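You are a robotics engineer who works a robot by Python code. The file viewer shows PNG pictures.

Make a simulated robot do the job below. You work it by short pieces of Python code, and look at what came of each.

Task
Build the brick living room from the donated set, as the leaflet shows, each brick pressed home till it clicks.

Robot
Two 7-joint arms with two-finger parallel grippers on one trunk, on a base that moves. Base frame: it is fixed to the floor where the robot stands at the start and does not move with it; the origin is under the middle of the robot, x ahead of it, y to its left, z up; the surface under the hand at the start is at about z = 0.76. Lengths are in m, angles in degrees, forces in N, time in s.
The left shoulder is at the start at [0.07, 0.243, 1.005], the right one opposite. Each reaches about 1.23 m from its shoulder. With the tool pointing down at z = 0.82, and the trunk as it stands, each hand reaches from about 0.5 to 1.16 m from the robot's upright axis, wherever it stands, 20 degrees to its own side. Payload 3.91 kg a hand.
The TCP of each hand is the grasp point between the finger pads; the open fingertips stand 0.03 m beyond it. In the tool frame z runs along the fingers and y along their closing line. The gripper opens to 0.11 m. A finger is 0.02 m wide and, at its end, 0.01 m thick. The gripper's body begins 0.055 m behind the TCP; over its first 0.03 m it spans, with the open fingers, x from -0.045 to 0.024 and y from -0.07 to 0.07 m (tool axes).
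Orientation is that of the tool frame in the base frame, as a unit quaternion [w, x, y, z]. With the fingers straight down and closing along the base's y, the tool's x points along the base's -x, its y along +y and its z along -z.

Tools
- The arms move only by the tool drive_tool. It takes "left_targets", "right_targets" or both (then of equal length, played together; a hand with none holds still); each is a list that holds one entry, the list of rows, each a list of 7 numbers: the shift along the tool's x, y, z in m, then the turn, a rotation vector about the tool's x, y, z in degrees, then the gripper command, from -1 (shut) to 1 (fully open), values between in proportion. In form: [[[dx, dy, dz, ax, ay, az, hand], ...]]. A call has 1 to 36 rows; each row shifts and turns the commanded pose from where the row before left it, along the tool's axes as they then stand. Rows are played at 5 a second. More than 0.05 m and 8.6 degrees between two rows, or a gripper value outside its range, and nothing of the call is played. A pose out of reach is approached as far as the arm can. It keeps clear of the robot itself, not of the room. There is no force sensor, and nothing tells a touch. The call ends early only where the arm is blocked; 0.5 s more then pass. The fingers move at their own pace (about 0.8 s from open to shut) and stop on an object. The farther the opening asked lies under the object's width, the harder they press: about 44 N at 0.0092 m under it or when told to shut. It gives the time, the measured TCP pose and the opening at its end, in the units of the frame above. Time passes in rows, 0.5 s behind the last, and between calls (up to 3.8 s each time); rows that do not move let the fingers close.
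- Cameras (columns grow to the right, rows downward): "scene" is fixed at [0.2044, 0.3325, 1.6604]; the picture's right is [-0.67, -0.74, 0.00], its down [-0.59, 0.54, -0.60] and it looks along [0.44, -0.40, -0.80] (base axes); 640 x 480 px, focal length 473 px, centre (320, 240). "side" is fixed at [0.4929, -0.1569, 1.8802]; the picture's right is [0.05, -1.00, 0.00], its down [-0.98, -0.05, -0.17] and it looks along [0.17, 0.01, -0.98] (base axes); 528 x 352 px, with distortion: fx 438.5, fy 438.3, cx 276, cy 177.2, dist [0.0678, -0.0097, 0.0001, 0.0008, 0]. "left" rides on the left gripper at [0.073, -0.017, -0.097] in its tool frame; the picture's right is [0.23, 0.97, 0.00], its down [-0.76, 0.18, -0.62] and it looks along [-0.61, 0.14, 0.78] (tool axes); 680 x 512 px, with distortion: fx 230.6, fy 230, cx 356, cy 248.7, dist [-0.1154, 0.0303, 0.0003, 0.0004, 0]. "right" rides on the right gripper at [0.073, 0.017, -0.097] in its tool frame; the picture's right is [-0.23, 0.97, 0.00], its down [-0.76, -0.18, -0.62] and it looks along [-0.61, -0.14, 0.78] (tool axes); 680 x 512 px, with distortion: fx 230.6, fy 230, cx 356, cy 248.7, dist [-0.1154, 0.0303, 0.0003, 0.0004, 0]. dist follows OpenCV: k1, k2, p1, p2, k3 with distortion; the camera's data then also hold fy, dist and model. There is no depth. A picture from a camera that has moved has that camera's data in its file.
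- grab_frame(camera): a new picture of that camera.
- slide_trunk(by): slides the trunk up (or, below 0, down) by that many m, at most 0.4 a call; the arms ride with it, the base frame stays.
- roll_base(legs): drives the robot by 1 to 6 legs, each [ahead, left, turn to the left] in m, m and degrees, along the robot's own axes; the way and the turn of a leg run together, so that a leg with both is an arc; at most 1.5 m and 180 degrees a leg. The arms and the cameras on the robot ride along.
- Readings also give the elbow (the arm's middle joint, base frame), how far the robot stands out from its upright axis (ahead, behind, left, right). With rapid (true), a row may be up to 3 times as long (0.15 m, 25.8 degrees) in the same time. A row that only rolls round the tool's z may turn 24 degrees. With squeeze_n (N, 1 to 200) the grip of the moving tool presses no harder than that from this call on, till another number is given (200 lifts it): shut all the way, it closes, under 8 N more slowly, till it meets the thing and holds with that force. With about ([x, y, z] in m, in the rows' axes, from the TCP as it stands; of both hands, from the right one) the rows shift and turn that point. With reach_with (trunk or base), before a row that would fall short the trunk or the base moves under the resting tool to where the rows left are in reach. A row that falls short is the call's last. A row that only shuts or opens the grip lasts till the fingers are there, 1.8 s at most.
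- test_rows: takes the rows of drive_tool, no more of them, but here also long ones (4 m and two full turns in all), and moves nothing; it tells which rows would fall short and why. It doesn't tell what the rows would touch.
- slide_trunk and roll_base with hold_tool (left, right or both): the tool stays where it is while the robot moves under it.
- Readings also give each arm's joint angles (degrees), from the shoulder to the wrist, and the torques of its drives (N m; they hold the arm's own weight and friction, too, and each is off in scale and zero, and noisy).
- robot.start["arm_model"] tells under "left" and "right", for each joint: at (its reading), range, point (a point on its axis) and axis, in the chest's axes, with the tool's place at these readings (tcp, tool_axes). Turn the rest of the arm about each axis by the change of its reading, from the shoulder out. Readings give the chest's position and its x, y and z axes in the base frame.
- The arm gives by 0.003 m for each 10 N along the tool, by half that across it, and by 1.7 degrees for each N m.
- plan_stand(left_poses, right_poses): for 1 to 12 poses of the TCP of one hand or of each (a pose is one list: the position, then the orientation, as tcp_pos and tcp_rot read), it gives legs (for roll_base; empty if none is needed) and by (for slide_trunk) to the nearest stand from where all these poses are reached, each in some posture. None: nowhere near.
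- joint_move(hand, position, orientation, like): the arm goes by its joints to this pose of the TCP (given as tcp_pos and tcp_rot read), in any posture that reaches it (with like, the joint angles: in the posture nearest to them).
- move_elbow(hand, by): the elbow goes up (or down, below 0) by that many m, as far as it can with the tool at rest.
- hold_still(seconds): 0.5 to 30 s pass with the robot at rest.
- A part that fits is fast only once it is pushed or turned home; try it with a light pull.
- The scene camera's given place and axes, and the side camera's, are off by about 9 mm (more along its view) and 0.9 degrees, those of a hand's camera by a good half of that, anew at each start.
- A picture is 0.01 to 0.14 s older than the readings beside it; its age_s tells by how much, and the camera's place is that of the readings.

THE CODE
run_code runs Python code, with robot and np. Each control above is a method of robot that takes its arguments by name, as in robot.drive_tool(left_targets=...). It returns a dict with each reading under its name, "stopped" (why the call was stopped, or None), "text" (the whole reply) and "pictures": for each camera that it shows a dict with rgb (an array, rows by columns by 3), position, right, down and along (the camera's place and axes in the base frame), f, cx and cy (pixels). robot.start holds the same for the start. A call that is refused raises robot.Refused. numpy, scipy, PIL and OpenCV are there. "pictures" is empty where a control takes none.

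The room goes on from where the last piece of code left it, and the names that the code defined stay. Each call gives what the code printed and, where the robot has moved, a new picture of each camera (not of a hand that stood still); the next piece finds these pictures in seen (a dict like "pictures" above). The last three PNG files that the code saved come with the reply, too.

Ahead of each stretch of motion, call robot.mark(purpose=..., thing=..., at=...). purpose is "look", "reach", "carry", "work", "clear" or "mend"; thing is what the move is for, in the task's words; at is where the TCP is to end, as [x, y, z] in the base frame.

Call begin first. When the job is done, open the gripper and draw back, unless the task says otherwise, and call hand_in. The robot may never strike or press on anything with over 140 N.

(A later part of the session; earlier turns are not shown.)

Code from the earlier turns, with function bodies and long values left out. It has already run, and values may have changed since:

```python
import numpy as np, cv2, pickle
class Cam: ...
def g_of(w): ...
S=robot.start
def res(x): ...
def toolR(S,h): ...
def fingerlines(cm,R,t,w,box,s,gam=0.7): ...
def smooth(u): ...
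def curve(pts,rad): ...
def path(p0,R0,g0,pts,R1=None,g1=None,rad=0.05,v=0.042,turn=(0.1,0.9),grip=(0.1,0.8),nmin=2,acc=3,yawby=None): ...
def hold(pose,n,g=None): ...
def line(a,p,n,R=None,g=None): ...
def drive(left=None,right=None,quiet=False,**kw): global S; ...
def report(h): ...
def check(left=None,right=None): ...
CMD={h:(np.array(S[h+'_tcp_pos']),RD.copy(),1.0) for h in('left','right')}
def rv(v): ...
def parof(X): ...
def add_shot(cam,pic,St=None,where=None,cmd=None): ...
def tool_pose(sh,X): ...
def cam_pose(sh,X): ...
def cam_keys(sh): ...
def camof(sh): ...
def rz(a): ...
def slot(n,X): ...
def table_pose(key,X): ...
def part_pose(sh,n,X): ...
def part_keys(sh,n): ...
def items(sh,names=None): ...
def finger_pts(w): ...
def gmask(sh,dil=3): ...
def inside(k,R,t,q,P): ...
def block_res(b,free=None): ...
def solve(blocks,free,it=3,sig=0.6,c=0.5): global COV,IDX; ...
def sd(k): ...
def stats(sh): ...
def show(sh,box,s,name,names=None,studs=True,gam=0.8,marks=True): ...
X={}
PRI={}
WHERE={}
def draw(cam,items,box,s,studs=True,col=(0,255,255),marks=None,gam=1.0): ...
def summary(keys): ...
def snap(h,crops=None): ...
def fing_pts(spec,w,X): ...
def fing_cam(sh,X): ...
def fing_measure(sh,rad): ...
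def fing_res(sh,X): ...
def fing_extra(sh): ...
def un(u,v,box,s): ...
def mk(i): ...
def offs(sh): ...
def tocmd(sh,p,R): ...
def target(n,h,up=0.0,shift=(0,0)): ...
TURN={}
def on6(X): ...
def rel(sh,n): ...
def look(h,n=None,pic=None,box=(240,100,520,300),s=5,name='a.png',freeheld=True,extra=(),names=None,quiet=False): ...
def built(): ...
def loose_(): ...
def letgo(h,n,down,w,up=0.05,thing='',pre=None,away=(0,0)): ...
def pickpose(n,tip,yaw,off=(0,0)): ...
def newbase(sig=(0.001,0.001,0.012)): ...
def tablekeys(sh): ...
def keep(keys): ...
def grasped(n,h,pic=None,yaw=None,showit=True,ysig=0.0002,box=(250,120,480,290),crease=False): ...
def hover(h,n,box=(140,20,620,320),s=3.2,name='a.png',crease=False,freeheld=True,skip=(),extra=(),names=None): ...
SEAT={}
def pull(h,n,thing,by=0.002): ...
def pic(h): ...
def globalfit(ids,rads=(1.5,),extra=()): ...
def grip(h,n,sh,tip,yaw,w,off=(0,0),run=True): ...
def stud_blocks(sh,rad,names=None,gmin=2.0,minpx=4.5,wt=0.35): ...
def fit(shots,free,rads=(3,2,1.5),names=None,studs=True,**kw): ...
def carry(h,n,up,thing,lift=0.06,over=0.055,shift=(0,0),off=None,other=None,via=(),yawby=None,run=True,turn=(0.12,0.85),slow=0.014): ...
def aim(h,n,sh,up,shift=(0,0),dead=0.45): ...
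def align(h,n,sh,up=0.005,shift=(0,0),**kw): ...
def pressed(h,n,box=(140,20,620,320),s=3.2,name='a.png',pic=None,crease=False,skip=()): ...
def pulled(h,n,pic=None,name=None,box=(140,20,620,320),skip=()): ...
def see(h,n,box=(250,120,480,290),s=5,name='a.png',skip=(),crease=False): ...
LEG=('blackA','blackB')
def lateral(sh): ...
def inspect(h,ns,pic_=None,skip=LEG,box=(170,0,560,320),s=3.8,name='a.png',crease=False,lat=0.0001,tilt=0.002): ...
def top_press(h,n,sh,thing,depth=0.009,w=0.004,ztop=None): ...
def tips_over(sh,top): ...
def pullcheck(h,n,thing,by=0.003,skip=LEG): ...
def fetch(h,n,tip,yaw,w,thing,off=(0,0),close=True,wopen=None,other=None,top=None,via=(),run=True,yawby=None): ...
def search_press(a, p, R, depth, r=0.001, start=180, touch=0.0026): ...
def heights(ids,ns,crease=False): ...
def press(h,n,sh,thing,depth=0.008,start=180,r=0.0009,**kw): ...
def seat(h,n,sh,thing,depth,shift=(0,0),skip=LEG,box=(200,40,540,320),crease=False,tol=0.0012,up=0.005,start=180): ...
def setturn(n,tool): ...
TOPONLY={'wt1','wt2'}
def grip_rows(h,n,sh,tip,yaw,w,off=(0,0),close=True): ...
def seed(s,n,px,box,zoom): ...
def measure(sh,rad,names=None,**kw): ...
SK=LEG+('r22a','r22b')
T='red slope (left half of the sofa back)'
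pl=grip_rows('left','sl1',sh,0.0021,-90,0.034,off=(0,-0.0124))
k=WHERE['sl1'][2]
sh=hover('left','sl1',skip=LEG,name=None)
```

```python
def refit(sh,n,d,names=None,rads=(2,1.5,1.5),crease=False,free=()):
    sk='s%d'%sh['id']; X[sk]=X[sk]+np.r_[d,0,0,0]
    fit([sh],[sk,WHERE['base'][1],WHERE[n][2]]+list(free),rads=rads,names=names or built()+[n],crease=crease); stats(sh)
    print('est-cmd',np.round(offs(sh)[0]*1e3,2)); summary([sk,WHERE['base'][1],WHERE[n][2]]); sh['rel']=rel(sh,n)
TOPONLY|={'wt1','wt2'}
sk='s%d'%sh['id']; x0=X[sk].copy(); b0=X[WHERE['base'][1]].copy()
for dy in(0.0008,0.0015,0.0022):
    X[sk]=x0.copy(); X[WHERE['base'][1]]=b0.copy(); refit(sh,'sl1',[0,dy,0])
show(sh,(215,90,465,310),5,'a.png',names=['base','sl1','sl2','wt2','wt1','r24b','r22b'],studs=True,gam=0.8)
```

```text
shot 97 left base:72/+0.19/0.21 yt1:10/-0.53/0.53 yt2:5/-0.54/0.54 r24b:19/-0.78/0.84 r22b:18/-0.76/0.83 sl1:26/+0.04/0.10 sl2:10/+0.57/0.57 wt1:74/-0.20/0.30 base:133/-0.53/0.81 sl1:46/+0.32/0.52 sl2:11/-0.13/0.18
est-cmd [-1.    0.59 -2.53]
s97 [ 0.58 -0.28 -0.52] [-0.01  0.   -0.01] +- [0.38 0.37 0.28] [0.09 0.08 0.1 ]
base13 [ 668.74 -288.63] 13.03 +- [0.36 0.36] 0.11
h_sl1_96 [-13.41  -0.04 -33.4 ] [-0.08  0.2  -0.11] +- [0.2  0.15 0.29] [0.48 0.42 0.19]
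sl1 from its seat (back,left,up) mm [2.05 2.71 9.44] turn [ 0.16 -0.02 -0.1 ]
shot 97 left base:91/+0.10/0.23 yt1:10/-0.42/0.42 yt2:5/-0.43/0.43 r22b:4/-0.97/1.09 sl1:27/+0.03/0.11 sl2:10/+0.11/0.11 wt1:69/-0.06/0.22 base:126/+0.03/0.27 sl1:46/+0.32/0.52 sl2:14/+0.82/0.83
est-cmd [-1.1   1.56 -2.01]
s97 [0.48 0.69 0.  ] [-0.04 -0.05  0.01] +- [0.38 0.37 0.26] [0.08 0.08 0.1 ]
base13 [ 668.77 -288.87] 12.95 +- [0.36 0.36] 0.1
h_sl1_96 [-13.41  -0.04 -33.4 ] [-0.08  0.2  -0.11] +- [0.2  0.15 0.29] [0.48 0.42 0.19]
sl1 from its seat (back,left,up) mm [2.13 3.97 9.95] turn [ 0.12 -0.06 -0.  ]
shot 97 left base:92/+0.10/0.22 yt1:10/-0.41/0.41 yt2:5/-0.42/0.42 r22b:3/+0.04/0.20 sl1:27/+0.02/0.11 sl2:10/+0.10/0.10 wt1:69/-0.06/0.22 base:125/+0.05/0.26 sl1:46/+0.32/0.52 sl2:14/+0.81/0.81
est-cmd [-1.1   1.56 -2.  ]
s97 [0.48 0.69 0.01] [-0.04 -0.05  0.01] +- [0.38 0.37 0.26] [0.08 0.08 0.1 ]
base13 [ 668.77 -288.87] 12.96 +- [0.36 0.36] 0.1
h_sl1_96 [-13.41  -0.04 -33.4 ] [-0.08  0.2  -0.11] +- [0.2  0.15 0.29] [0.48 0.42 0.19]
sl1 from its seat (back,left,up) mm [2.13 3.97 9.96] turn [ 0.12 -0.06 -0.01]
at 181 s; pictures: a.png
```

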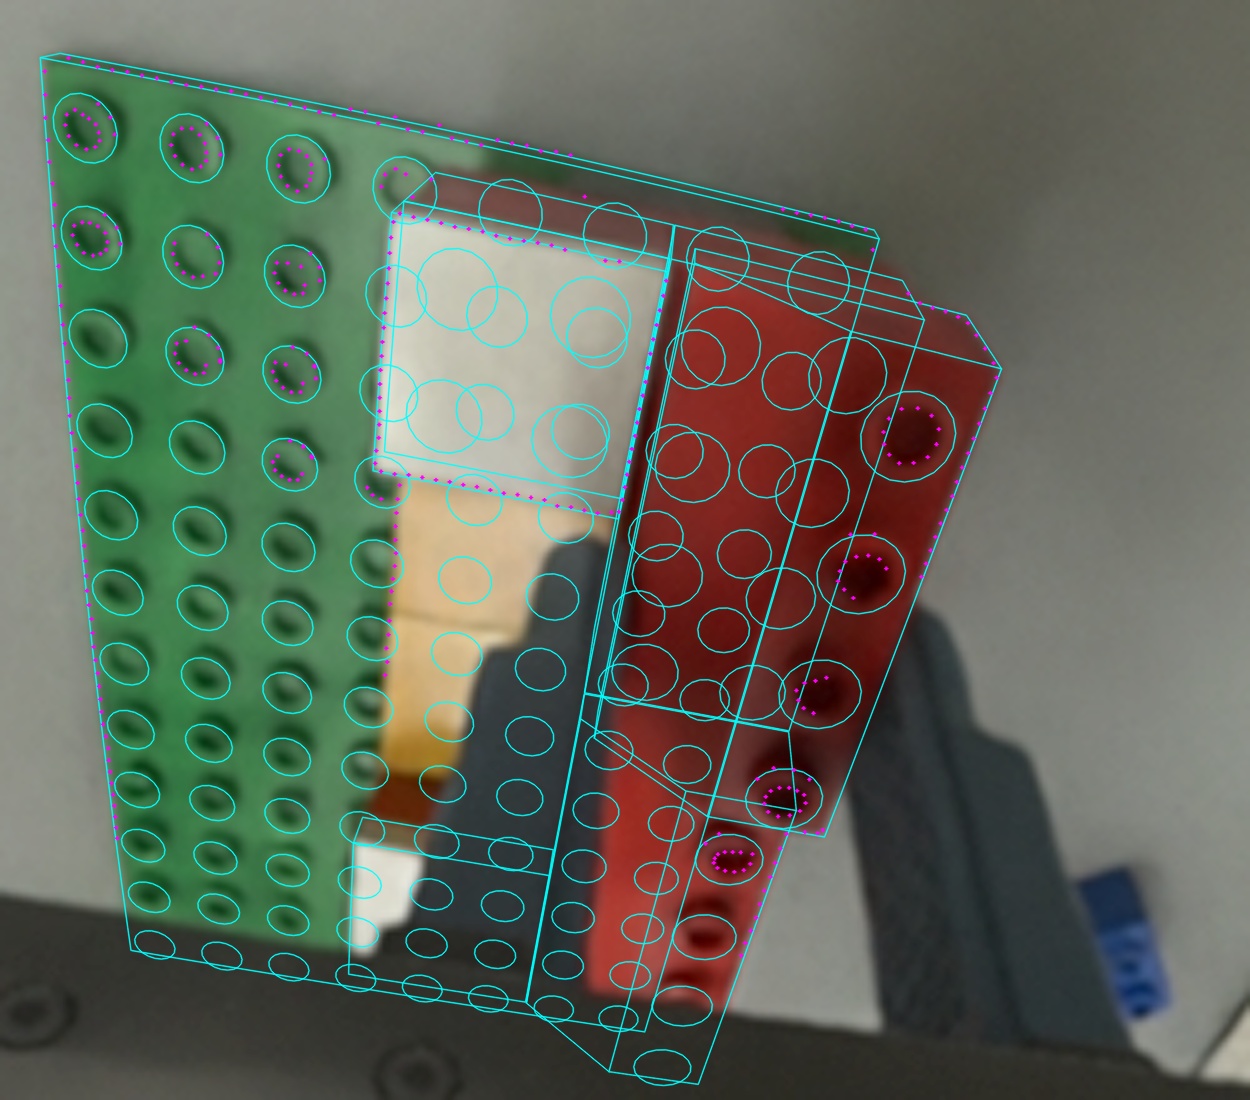

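```python
SK=LEG+('r22a','r22b','r24b','r24a','redplate')
sh=align('left','sl1',sh,up=0.0053,shift=(0.001,0.001),skip=SK,name=None)
show(sh,(215,90,465,310),5,'a.png',names=['base','sl1','sl2','wt2','wt1','r24b','r22b'],studs=False,gam=0.8)
```

```text
93 left t=181.6 cmd [ 0.706  -0.2291  0.8505] yaw -76.95 | read-cmd mm [-1.3  1.9 -3.1] rot [0.16 0.06 0.03] w 0.0308 q [90.2, 6.9, -86.5, 91.5, 89.8, -93.2, 7.7]
s98 [-0.25  0.64  0.05] [ 0.    0.   -0.03] +- [0.37 0.37 0.23] [0.08 0.07 0.1 ]
base13 [ 668.95 -288.86] 13.0 +- [0.36 0.36] 0.1
h_sl1_96 [-1.347e+01 -3.000e-02 -3.339e+01] [-0.03  0.25 -0.1 ] +- [0.22 0.15 0.3 ] [0.49 0.44 0.19]
shot 98 left base:93/+0.14/0.20 yt1:10/-0.38/0.38 yt2:4/-0.30/0.30 sl1:23/+0.04/0.07 sl2:10/-0.04/0.09 wt1:68/-0.05/0.15 base:140/+0.05/0.24 sl1:45/+0.03/0.26 sl2:27/+0.64/0.90
est-cmd [-1.24  2.11 -3.12] [0.16 0.01 0.08]
sl1 from its seat (back,left,up) mm [0.79 1.66 4.21] turn [ 0.24 -0.03  0.03]
at 182 s; pictures: scene, left, side, a.png
```

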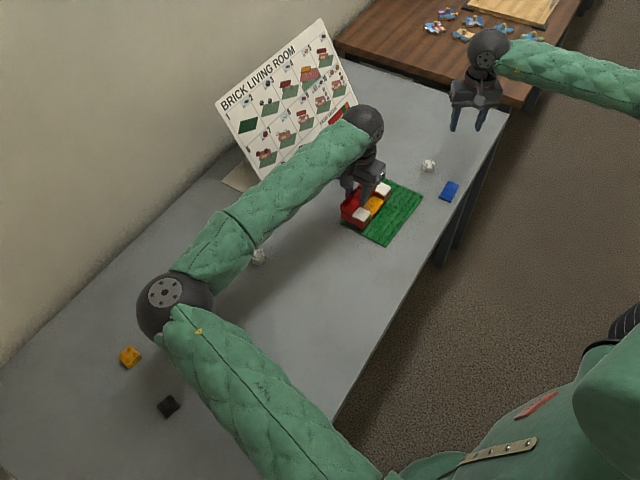

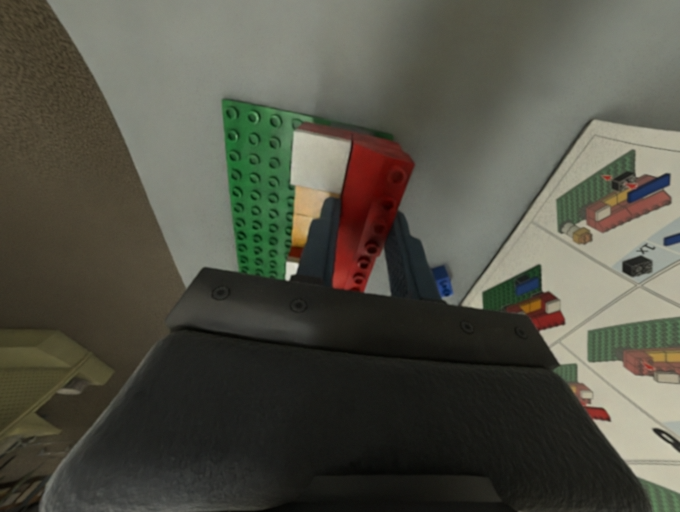

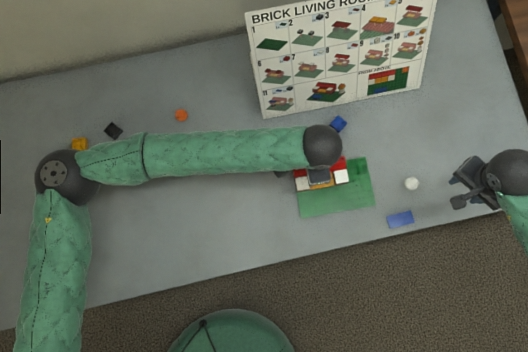

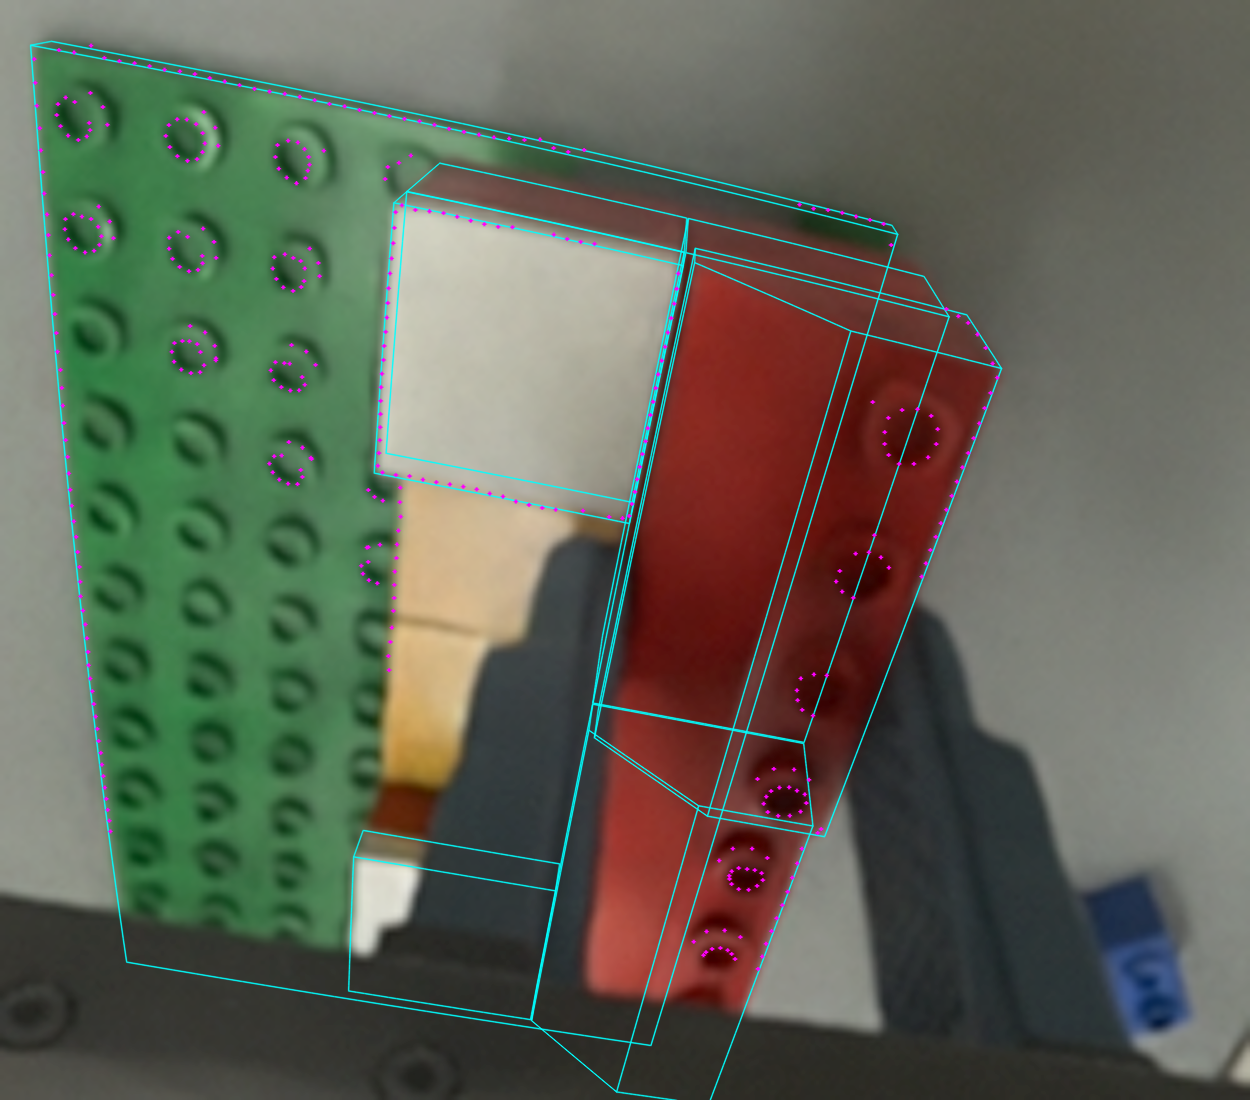

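```python
def press2(h,n,sh,thing,depth=0.008,start=180,r=0.0009,bias=(0,0),first=0.0048,touch=0.0028):
    robot.mark(purpose='work',thing=thing+': press home',at=[float(v) for v in target(n,h)[0]])
    a=CMD[h]; p,R=aim(h,n,sh,0,bias); SEAT[n]=p
    ps=line(a,p+[0,0,first],1,R); ps+=search_press(ps[-1],p,R,depth,r=r,start=start,touch=touch)
    drive(**{h:ps}); print(S[h+'_joint torques'])
press2('left','sl1',sh,T,depth=0.012,start=225,r=0.0006,bias=(-0.0002,-0.0002),first=0.0052)
k=WHERE['sl1'][2]; PRI[k]=(X[k].copy(),np.array([0.0004,0.0002,0.0006,0.012,0.02,0.004]))
sh=pressed('left','sl1',pic=pic('left'),skip=SK,name=None)
show(sh,(215,90,465,310),5,'a.png',names=['base','sl1','sl2','wt2','wt1','r24b','r22b'],studs=False,gam=0.8)
```

```text
94 left t=184.4 cmd [ 0.7055 -0.2312  0.8343] yaw -76.95 | read-cmd mm [-1.5  3.3  8.8] rot [0.32 0.08 0.03] w 0.0308 q [89.8, 6.7, -86.7, 91.3, 89.4, -93.1, 7.6]
[39.52, 4.92, 4.15, -4.3, -0.08, 0.09, 0.04]
h_sl1_96 [-13.44  -0.04 -33.56] [-0.2   0.28 -0.14] +- [0.24 0.16 0.38] [0.5  0.56 0.2 ]
shot 99 left base:93/+0.07/0.28 yt1:11/-0.35/0.35 yt2:4/-0.56/0.56 sl1:21/+0.03/0.08 sl2:9/+0.04/0.09 wt1:68/-0.11/0.19 base:168/+0.10/0.27 sl1:46/+0.28/0.34 sl2:18/+0.40/0.66
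est-cmd [-1.05  2.34  8.5 ] [ 0.3  -0.02  0.27]
sl1 from its seat (back,left,up) mm [ 0.02  0.02 -0.52] turn [0.41 0.08 0.17]
at 184 s; pictures: scene, left, side, a.png
```

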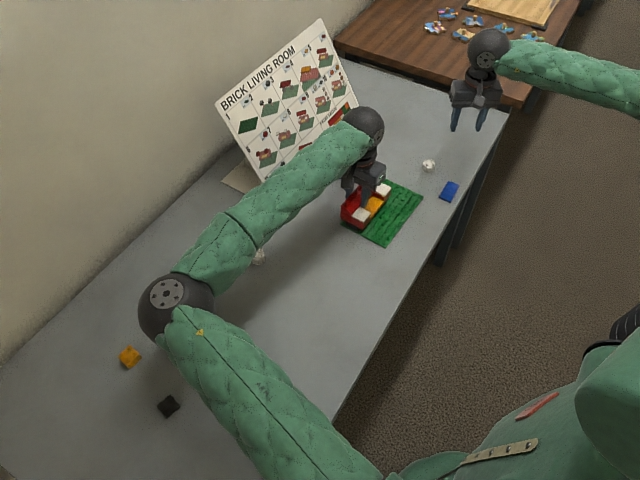

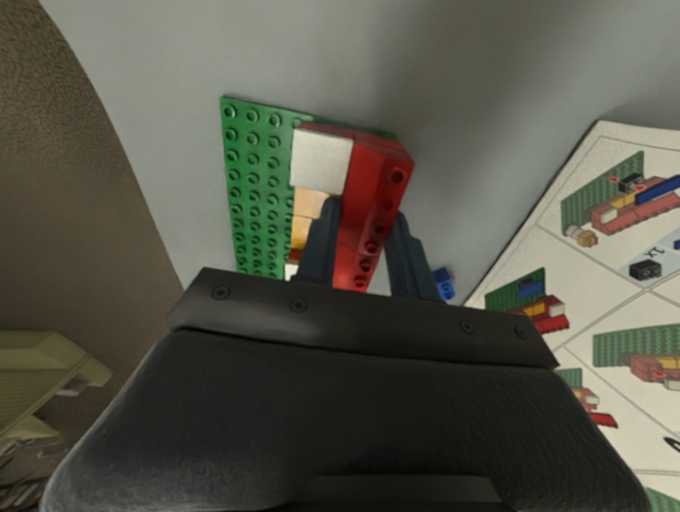

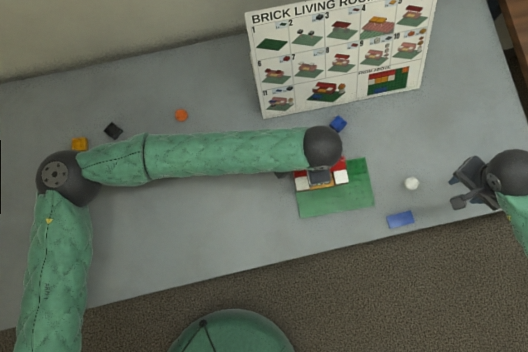

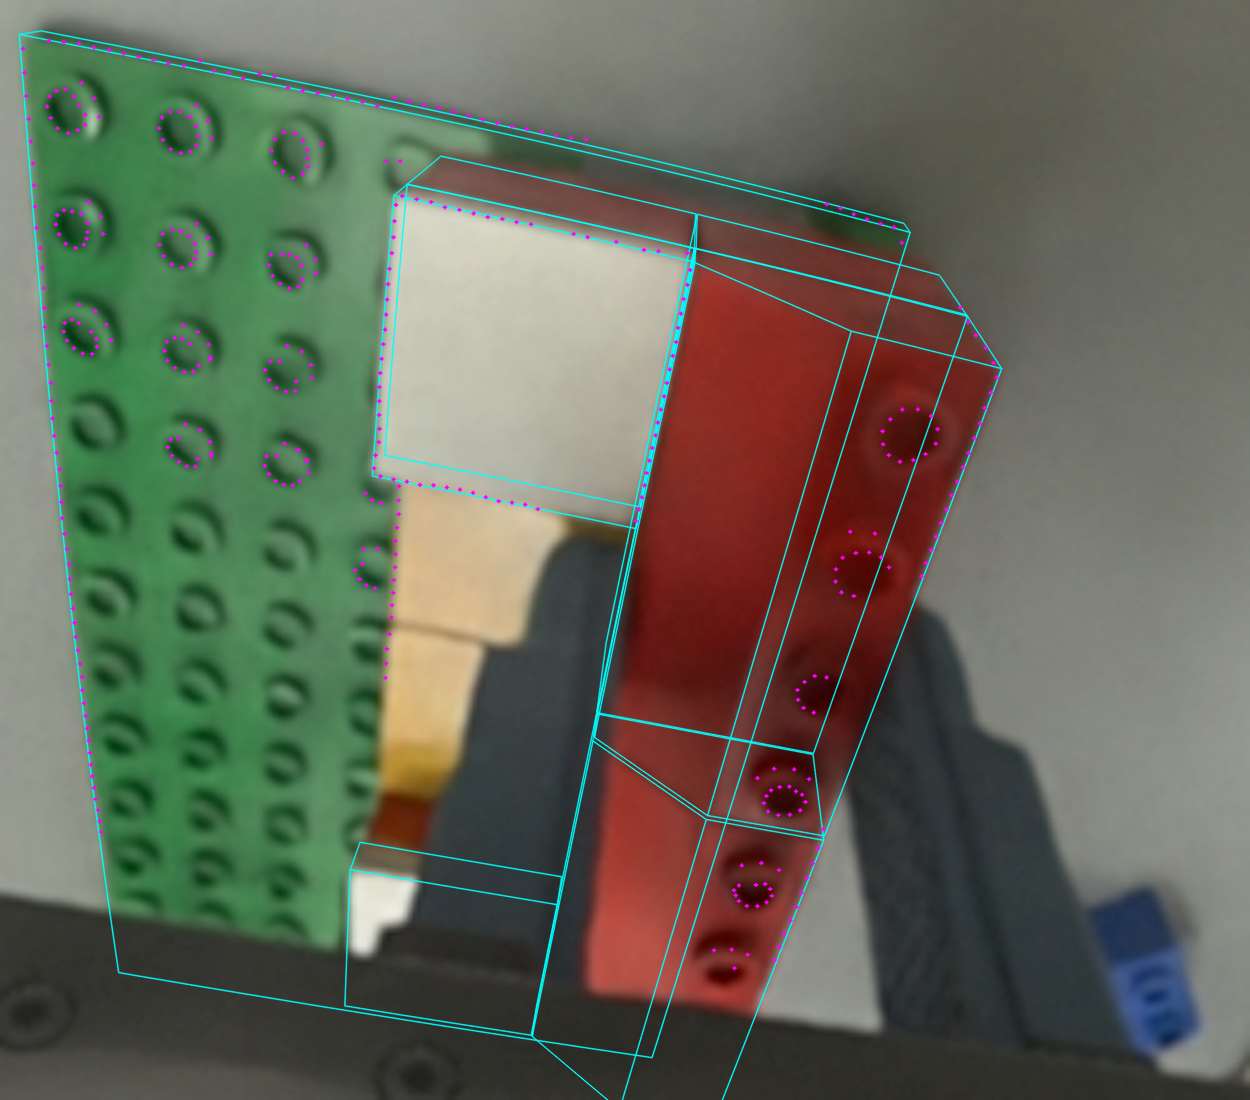

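```python
z0=np.array(S['left_tcp_pos'])
ok,sh=pullcheck('left','sl1',T,by=0.0025,skip=SK); print(np.array(S['left_tcp_pos'])-z0)
```

```text
95 left t=185.3 cmd [ 0.7055 -0.2312  0.8488] yaw -76.95 | read-cmd mm [-1.9  4.  -1.5] rot [ 0.34 -0.08  0.03] w 0.0308 q [90.6, 6.9, -86.9, 91.6, 90.1, -93.0, 7.8]
shot 100 left base:93/+0.16/0.24 yt1:11/-0.41/0.41 yt2:4/-0.60/0.60 sl1:21/+0.04/0.09 sl2:9/-0.11/0.11 wt1:70/-0.03/0.14 base:166/+0.09/0.24 sl1:45/+0.11/0.41 sl2:20/+0.56/0.86
sl1 from its seat (back,left,up) mm [ 0.03  0.23 -0.49] turn [0.59 0.14 0.23]
hand rose over the table by 4.27 +- 0.80 mm, over the model by 0.05 mm
HOLDS
[-0.0004  0.0007  0.0042]
at 185 s; pictures: scene, left, side
```

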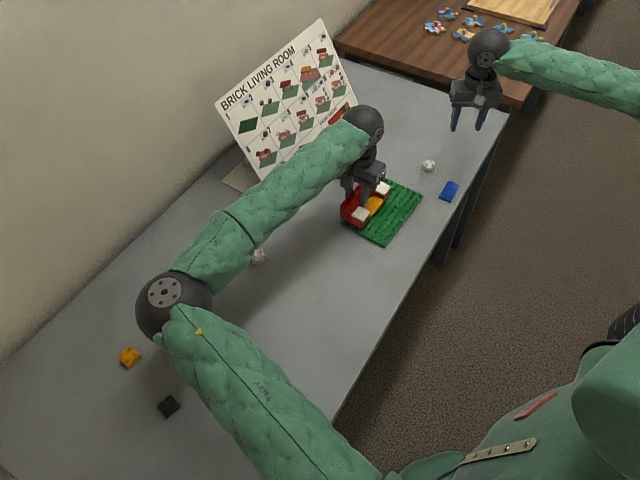

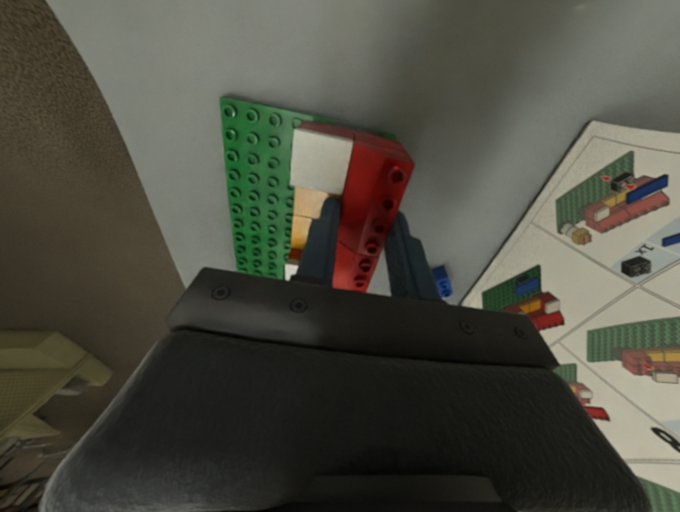

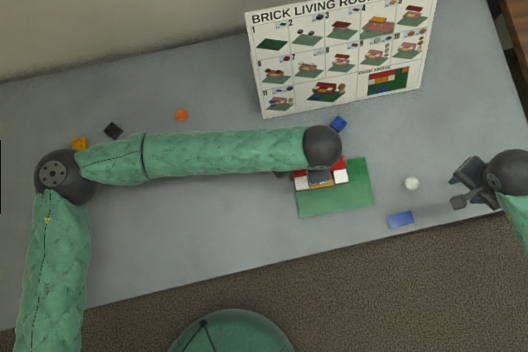

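```python
letgo('left','sl1',0.004,0.042,thing=T,up=0.042); newbase()
si=inspect('left',['sl1'],pic('left'),skip=SK,box=(215,90,465,310),s=5)
T='black plate (lamp foot)'
ps=fetch('left','bplate',0.0068,-90,0.032,T,close=False,wopen=0.05,top=0.86,via=[[0.69,-0.12,0.889]])
seen['left']=pic('left'); sh=see('left','bplate',box=(290,150,450,280),s=6,name='b.png',skip=SK)
```

```text
96 left t=186.7 cmd [ 0.7055 -0.2312  0.8868] yaw -76.95 | read-cmd mm [-0.1  4.1 -1. ] rot [0.32 0.08 0.03] w 0.0416 q [92.3, 6.7, -84.8, 90.9, 91.8, -95.2, 7.5]
s101 [-0.22 -0.16  0.32] [ 0.01 -0.07  0.  ] +- [0.63 0.63 0.26] [0.1  0.07 0.11]
base14 [ 669.29 -288.61] 12.76 +- [0.63 0.63] 0.13
d_sl1_101 [-0.01 -0.02 -0.46] [ 0.   -0.    0.01] +- [0.09 0.1  0.51] [0.11 0.11 0.1 ]
shot 101 left base:94/+0.04/0.21 yt1:9/-0.37/0.37 yt2:4/-0.50/0.50 sl1:34/+0.02/0.07 sl2:32/+0.04/0.11 wt1:61/-0.13/0.22 wt2:4/-0.58/0.58 base:41/-0.77/0.85 sl1:43/+0.10/0.35 sl2:13/+0.13/0.26
est-cmd [ 0.49  3.15 -1.44]
rows 22 to [0.6116 0.3597 0.7962] yaw -86.6
97 left t=191.4 cmd [0.6116 0.3597 0.7962] yaw -86.63 | read-cmd mm [-1.1  2.3  0. ] rot [ 0.   -0.16 -0.05] w 0.0496 q [84.6, 71.4, -85.9, 125.0, 87.5, -89.8, -33.0]
s102 [0.54 1.23 0.48] [ 0.01 -0.01  0.05] +- [0.43 0.39 0.39] [0.11 0.1  0.11]
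bplate [610.32 361.87] 3.47 +- [0.38 0.39] 0.49
shot 102 left bplate:50/+0.06/0.18 ybrick:42/+0.02/0.16
est-cmd [-0.44  3.32  0.26] part in hand [  1.1   -0.94 -37.85] rel yaw 89.99 tips over table 7.86
at 191 s; pictures: scene, left, side, a.png, b.png
```

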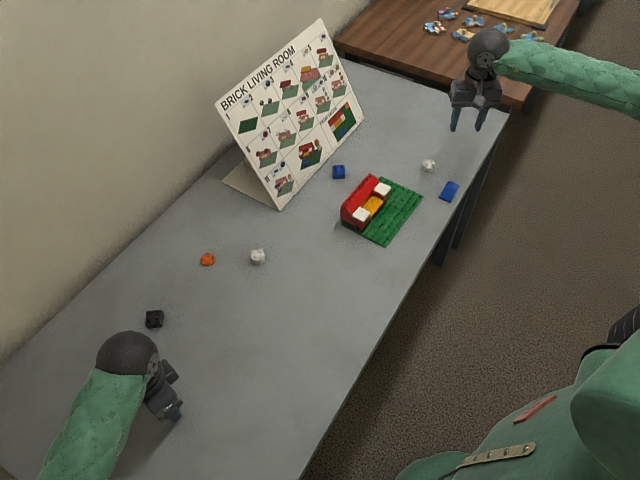

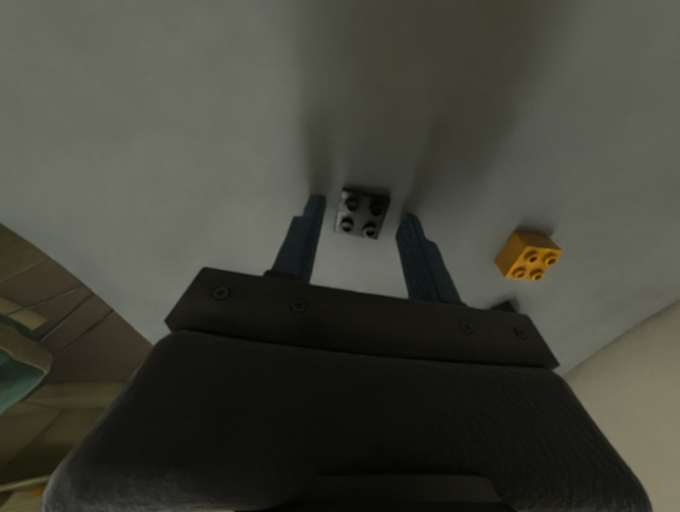

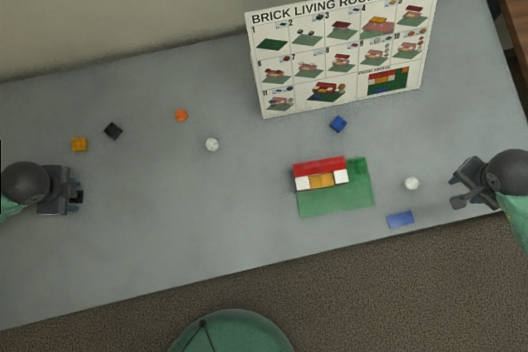

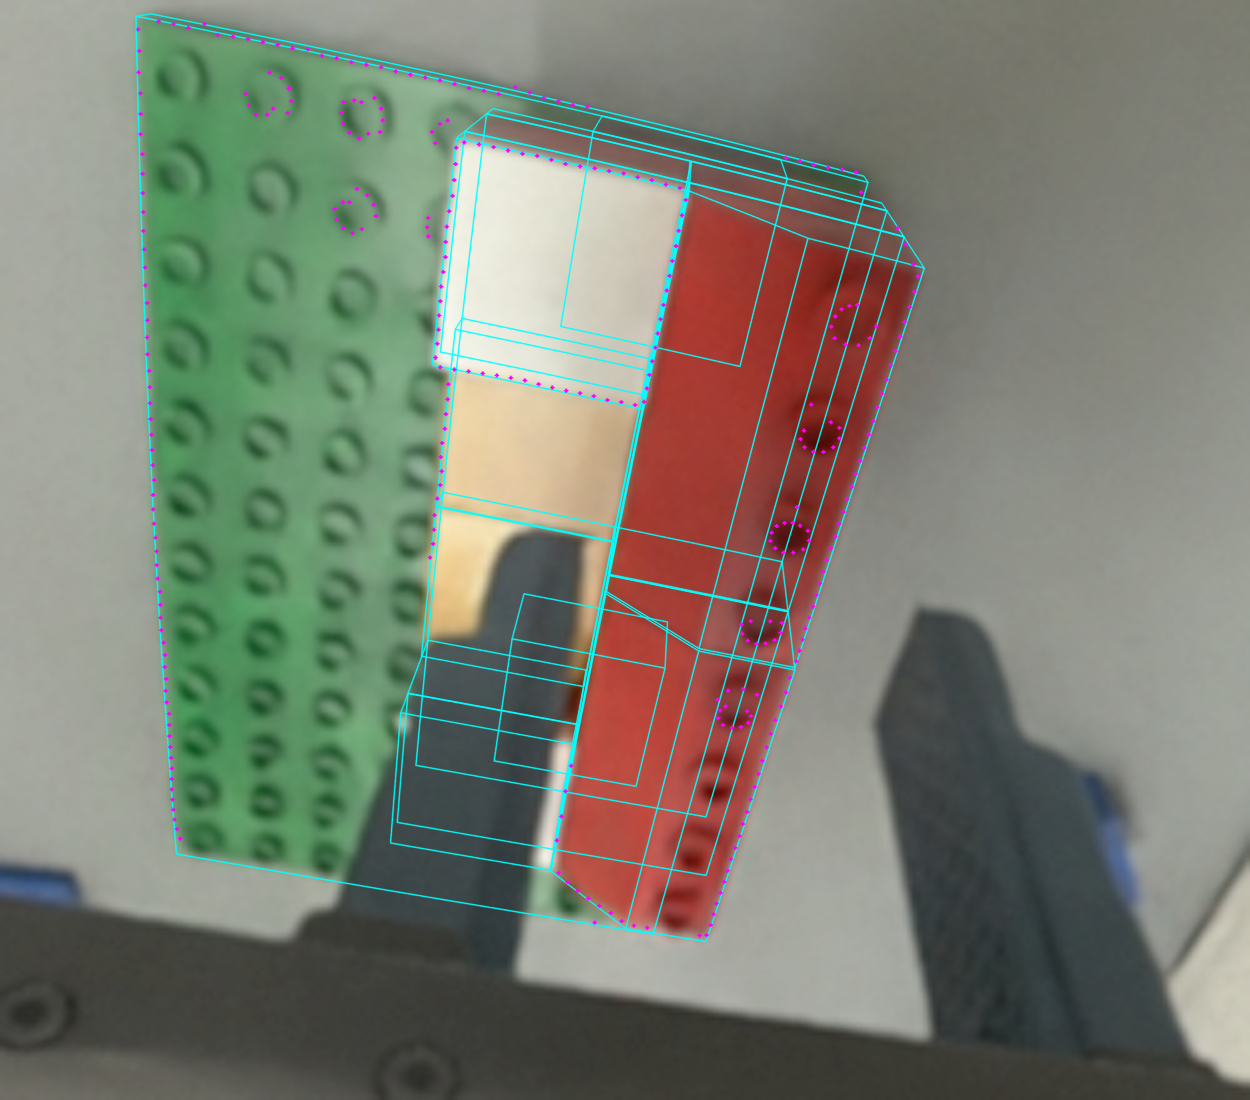

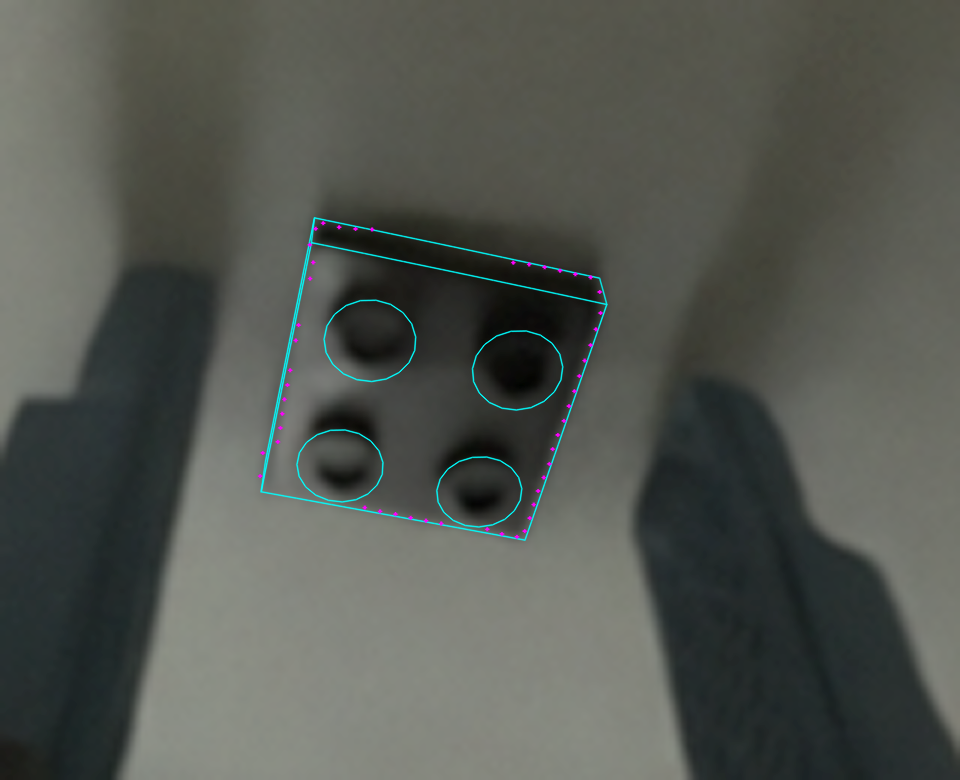

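```python
p,R=tocmd(sh,*pickpose('bplate',0.0050,-90)); c=CMD['left']
drive(left=line(c,p,2,R,g_of(0.042)))
seen['left']=pic('left'); sh=see('left','bplate',box=(290,150,450,280),s=6,name='b.png',skip=SK); print(S['left_tcp_pos'][2]-0.03-X['zt'][0])
```

```text
98 left t=192.1 cmd [0.6108 0.3586 0.7933] yaw -86.64 | read-cmd mm [-2.   2.  -0.6] rot [ 0.07 -0.22 -0.04] w 0.0416 q [84.3, 71.3, -86.0, 125.3, 87.2, -89.6, -32.7]
s103 [-0.11  0.75  0.52] [0.01 0.03 0.04] +- [0.43 0.39 0.38] [0.11 0.1  0.11]
bplate [610.17 361.79] 3.8 +- [0.39 0.39] 0.51
shot 103 left bplate:54/+0.16/0.30 ybrick:41/+0.01/0.15
est-cmd [-1.88  2.75 -0.47] part in hand [ -0.4    1.27 -34.28] rel yaw 90.38 tips over table 4.28
0.004122512057014749
at 192 s; pictures: scene, left, side, b.png
```

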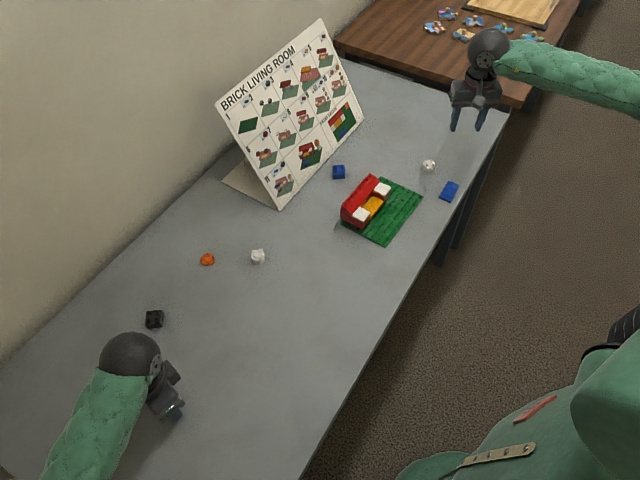

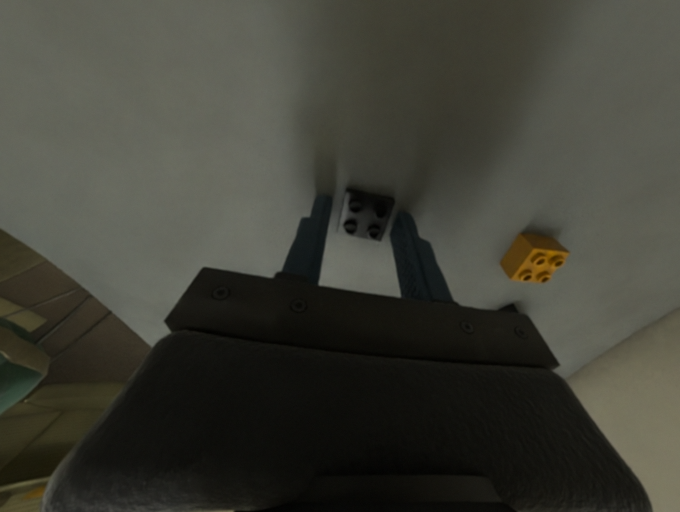

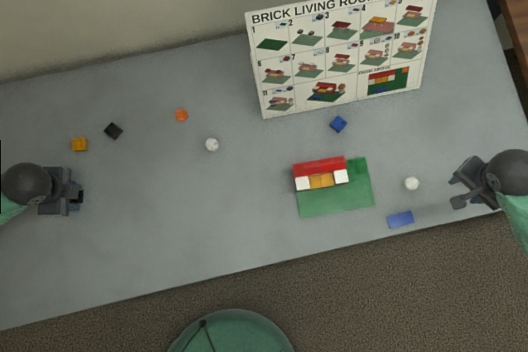

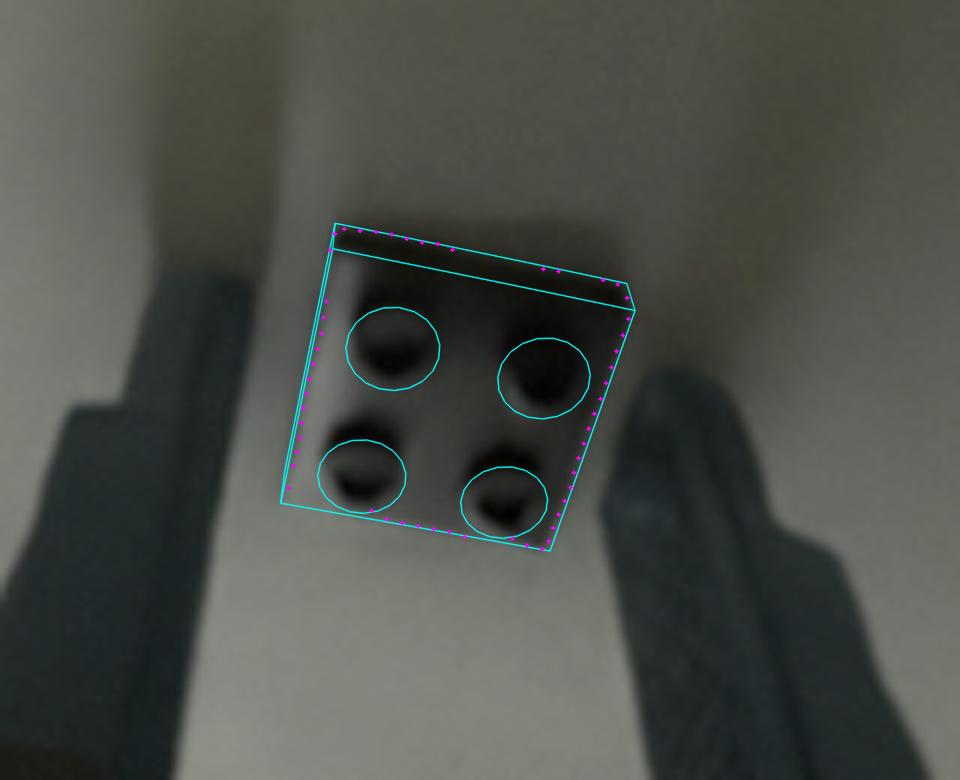

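```python
p,R=tocmd(sh,*pickpose('bplate',0.0053,-90)); c=CMD['left']; p=p+0.4*np.r_[(c[0]-p)[:2],0]
drive(left=[(p,c[1],c[2]),(p,c[1],g_of(0.0245))])
sh=grasped('bplate','left',pic=pic('left'),box=(290,150,450,280)); print(S['left_tcp_pos'][2]-0.03-X['zt'][0])
```

```text
99 left t=193.5 cmd [0.6115 0.3588 0.7943] yaw -86.64 | read-cmd mm [-1.4  3.  -2.1] rot [ 0.15 -0.13  0.12] w 0.0305 q [84.3, 71.1, -86.0, 125.0, 87.3, -89.9, -32.8]
before closing: part in hand [ -0.69  -0.8  -34.61] rel yaw 0.31
s104 [0.21 0.28 0.13] [ 0.01 -0.02  0.02] +- [0.5  0.44 0.39] [0.11 0.1  0.11]
h_bplate_104 [ -0.84  -0.   -34.4 ] [-0.02 -0.1  -0.03] +- [0.26 0.18 0.42] [0.23 0.25 0.22]
shot 104 left bplate:32/-0.19/0.25 ybrick:41/+0.01/0.16
est-cmd [-0.43  2.21 -1.33] tips over table 4.44
0.003622512057014804
at 194 s; pictures: scene, left, side, g.png
```

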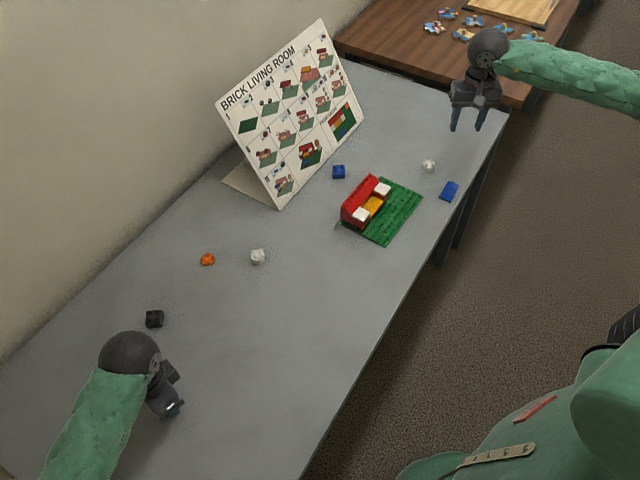

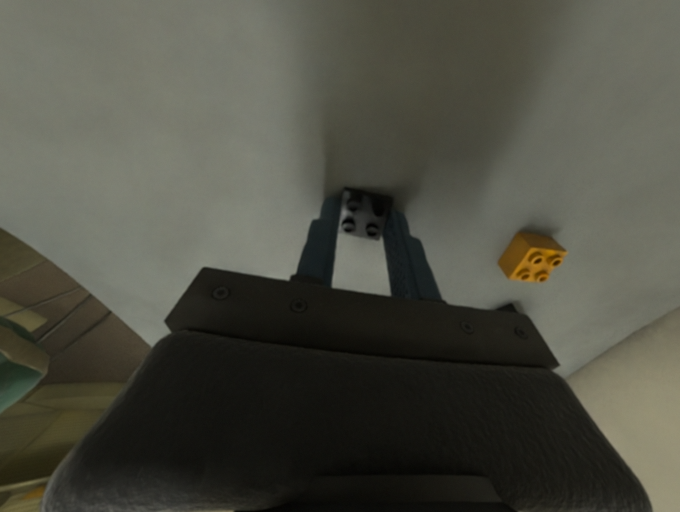

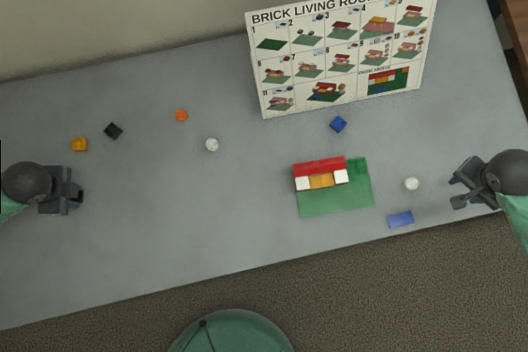

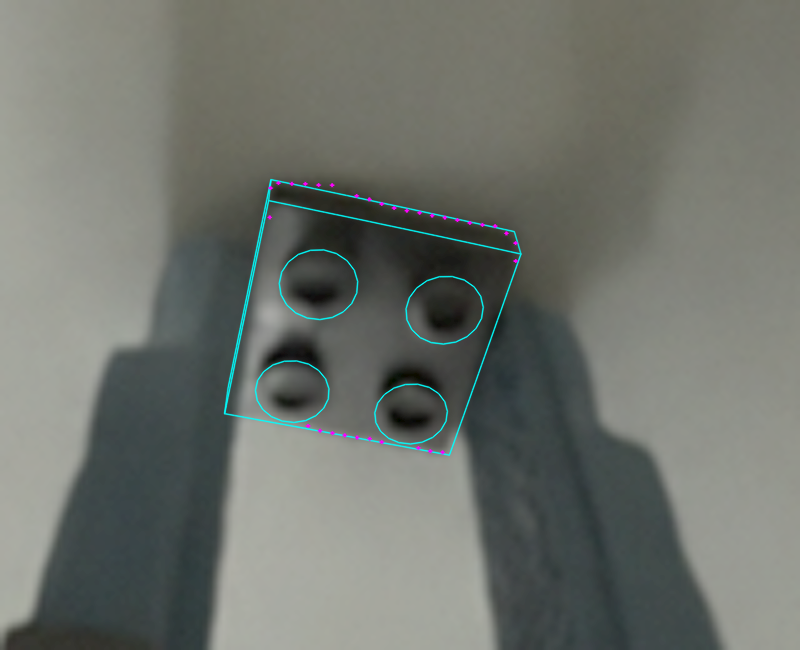

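```python
setturn('bplate',-90); print(TURN['bplate'],WHERE['bplate'])
OL=np.array([-0.001,0.002,-0.0018])
ps=carry('left','bplate',0.0095,T,lift=0.06,over=0.08,off=OL,run=False); print(np.round([p[0] for p in ps][-9:],3))
ps=carry('left','bplate',0.0095,T,lift=0.06,over=0.08,off=OL)
seen['left']=pic('left'); sh=hover('left','bplate',skip=SK,name=None)
show(sh,(200,20,500,310),4.2,'a.png',names=['base','bplate','sl2','wt2','blue'],studs=False,gam=0.7)
```

```text
0.0 ('held', 'left', 'h_bplate_104', np.float64(90.0))
rows 27 to [ 0.735  -0.3589  0.8107] yaw -77.2
[[ 0.719 -0.268  0.891]
 [ 0.726 -0.308  0.891]
 [ 0.733 -0.347  0.883]
 [ 0.735 -0.359  0.852]
 [ 0.735 -0.359  0.832]
 [ 0.735 -0.359  0.825]
 [ 0.735 -0.359  0.818]
 [ 0.735 -0.359  0.813]
 [ 0.735 -0.359  0.811]]
rows 27 to [ 0.735  -0.3589  0.8107] yaw -77.2
100 left t=199.2 cmd [ 0.735  -0.3589  0.8107] yaw -77.21 | read-cmd mm [-1.2  1.2 -1.8] rot [ 0.08 -0.14 -0.28] w 0.0305 q [88.9, -7.6, -88.9, 72.5, 88.0, -90.5, 2.5]
s105 [0.26 0.9  0.81] [-0.06 -0.17  0.03] +- [0.26 0.26 0.08] [0.04 0.04 0.07]
base14 [ 669.22 -288.04] 12.85 +- [0.28 0.27] 0.08
h_bplate_104 [-7.300e-01 -2.000e-02 -3.443e+01] [-0.   -0.09 -0.04] +- [0.2  0.16 0.32] [0.28 0.43 0.22]
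shot 105 left base:93/+0.12/0.13 yt2:7/-0.31/0.31 sl2:83/-0.01/0.17 bplate:35/-0.02/0.25 btile:41/+0.08/0.12 blue:48/-0.02/0.12 wt2:117/+0.17/0.20 base:402/+0.01/0.23 sl2:41/+0.07/0.49
est-cmd [-1.37  2.21 -1.03] [-0.04 -0.31 -0.29]
bplate from its seat (back,left,up) mm [-0.34 -0.53 10.25] turn [-0.09 -0.31 -0.39]
at 199 s; pictures: scene, left, side, a.png
```

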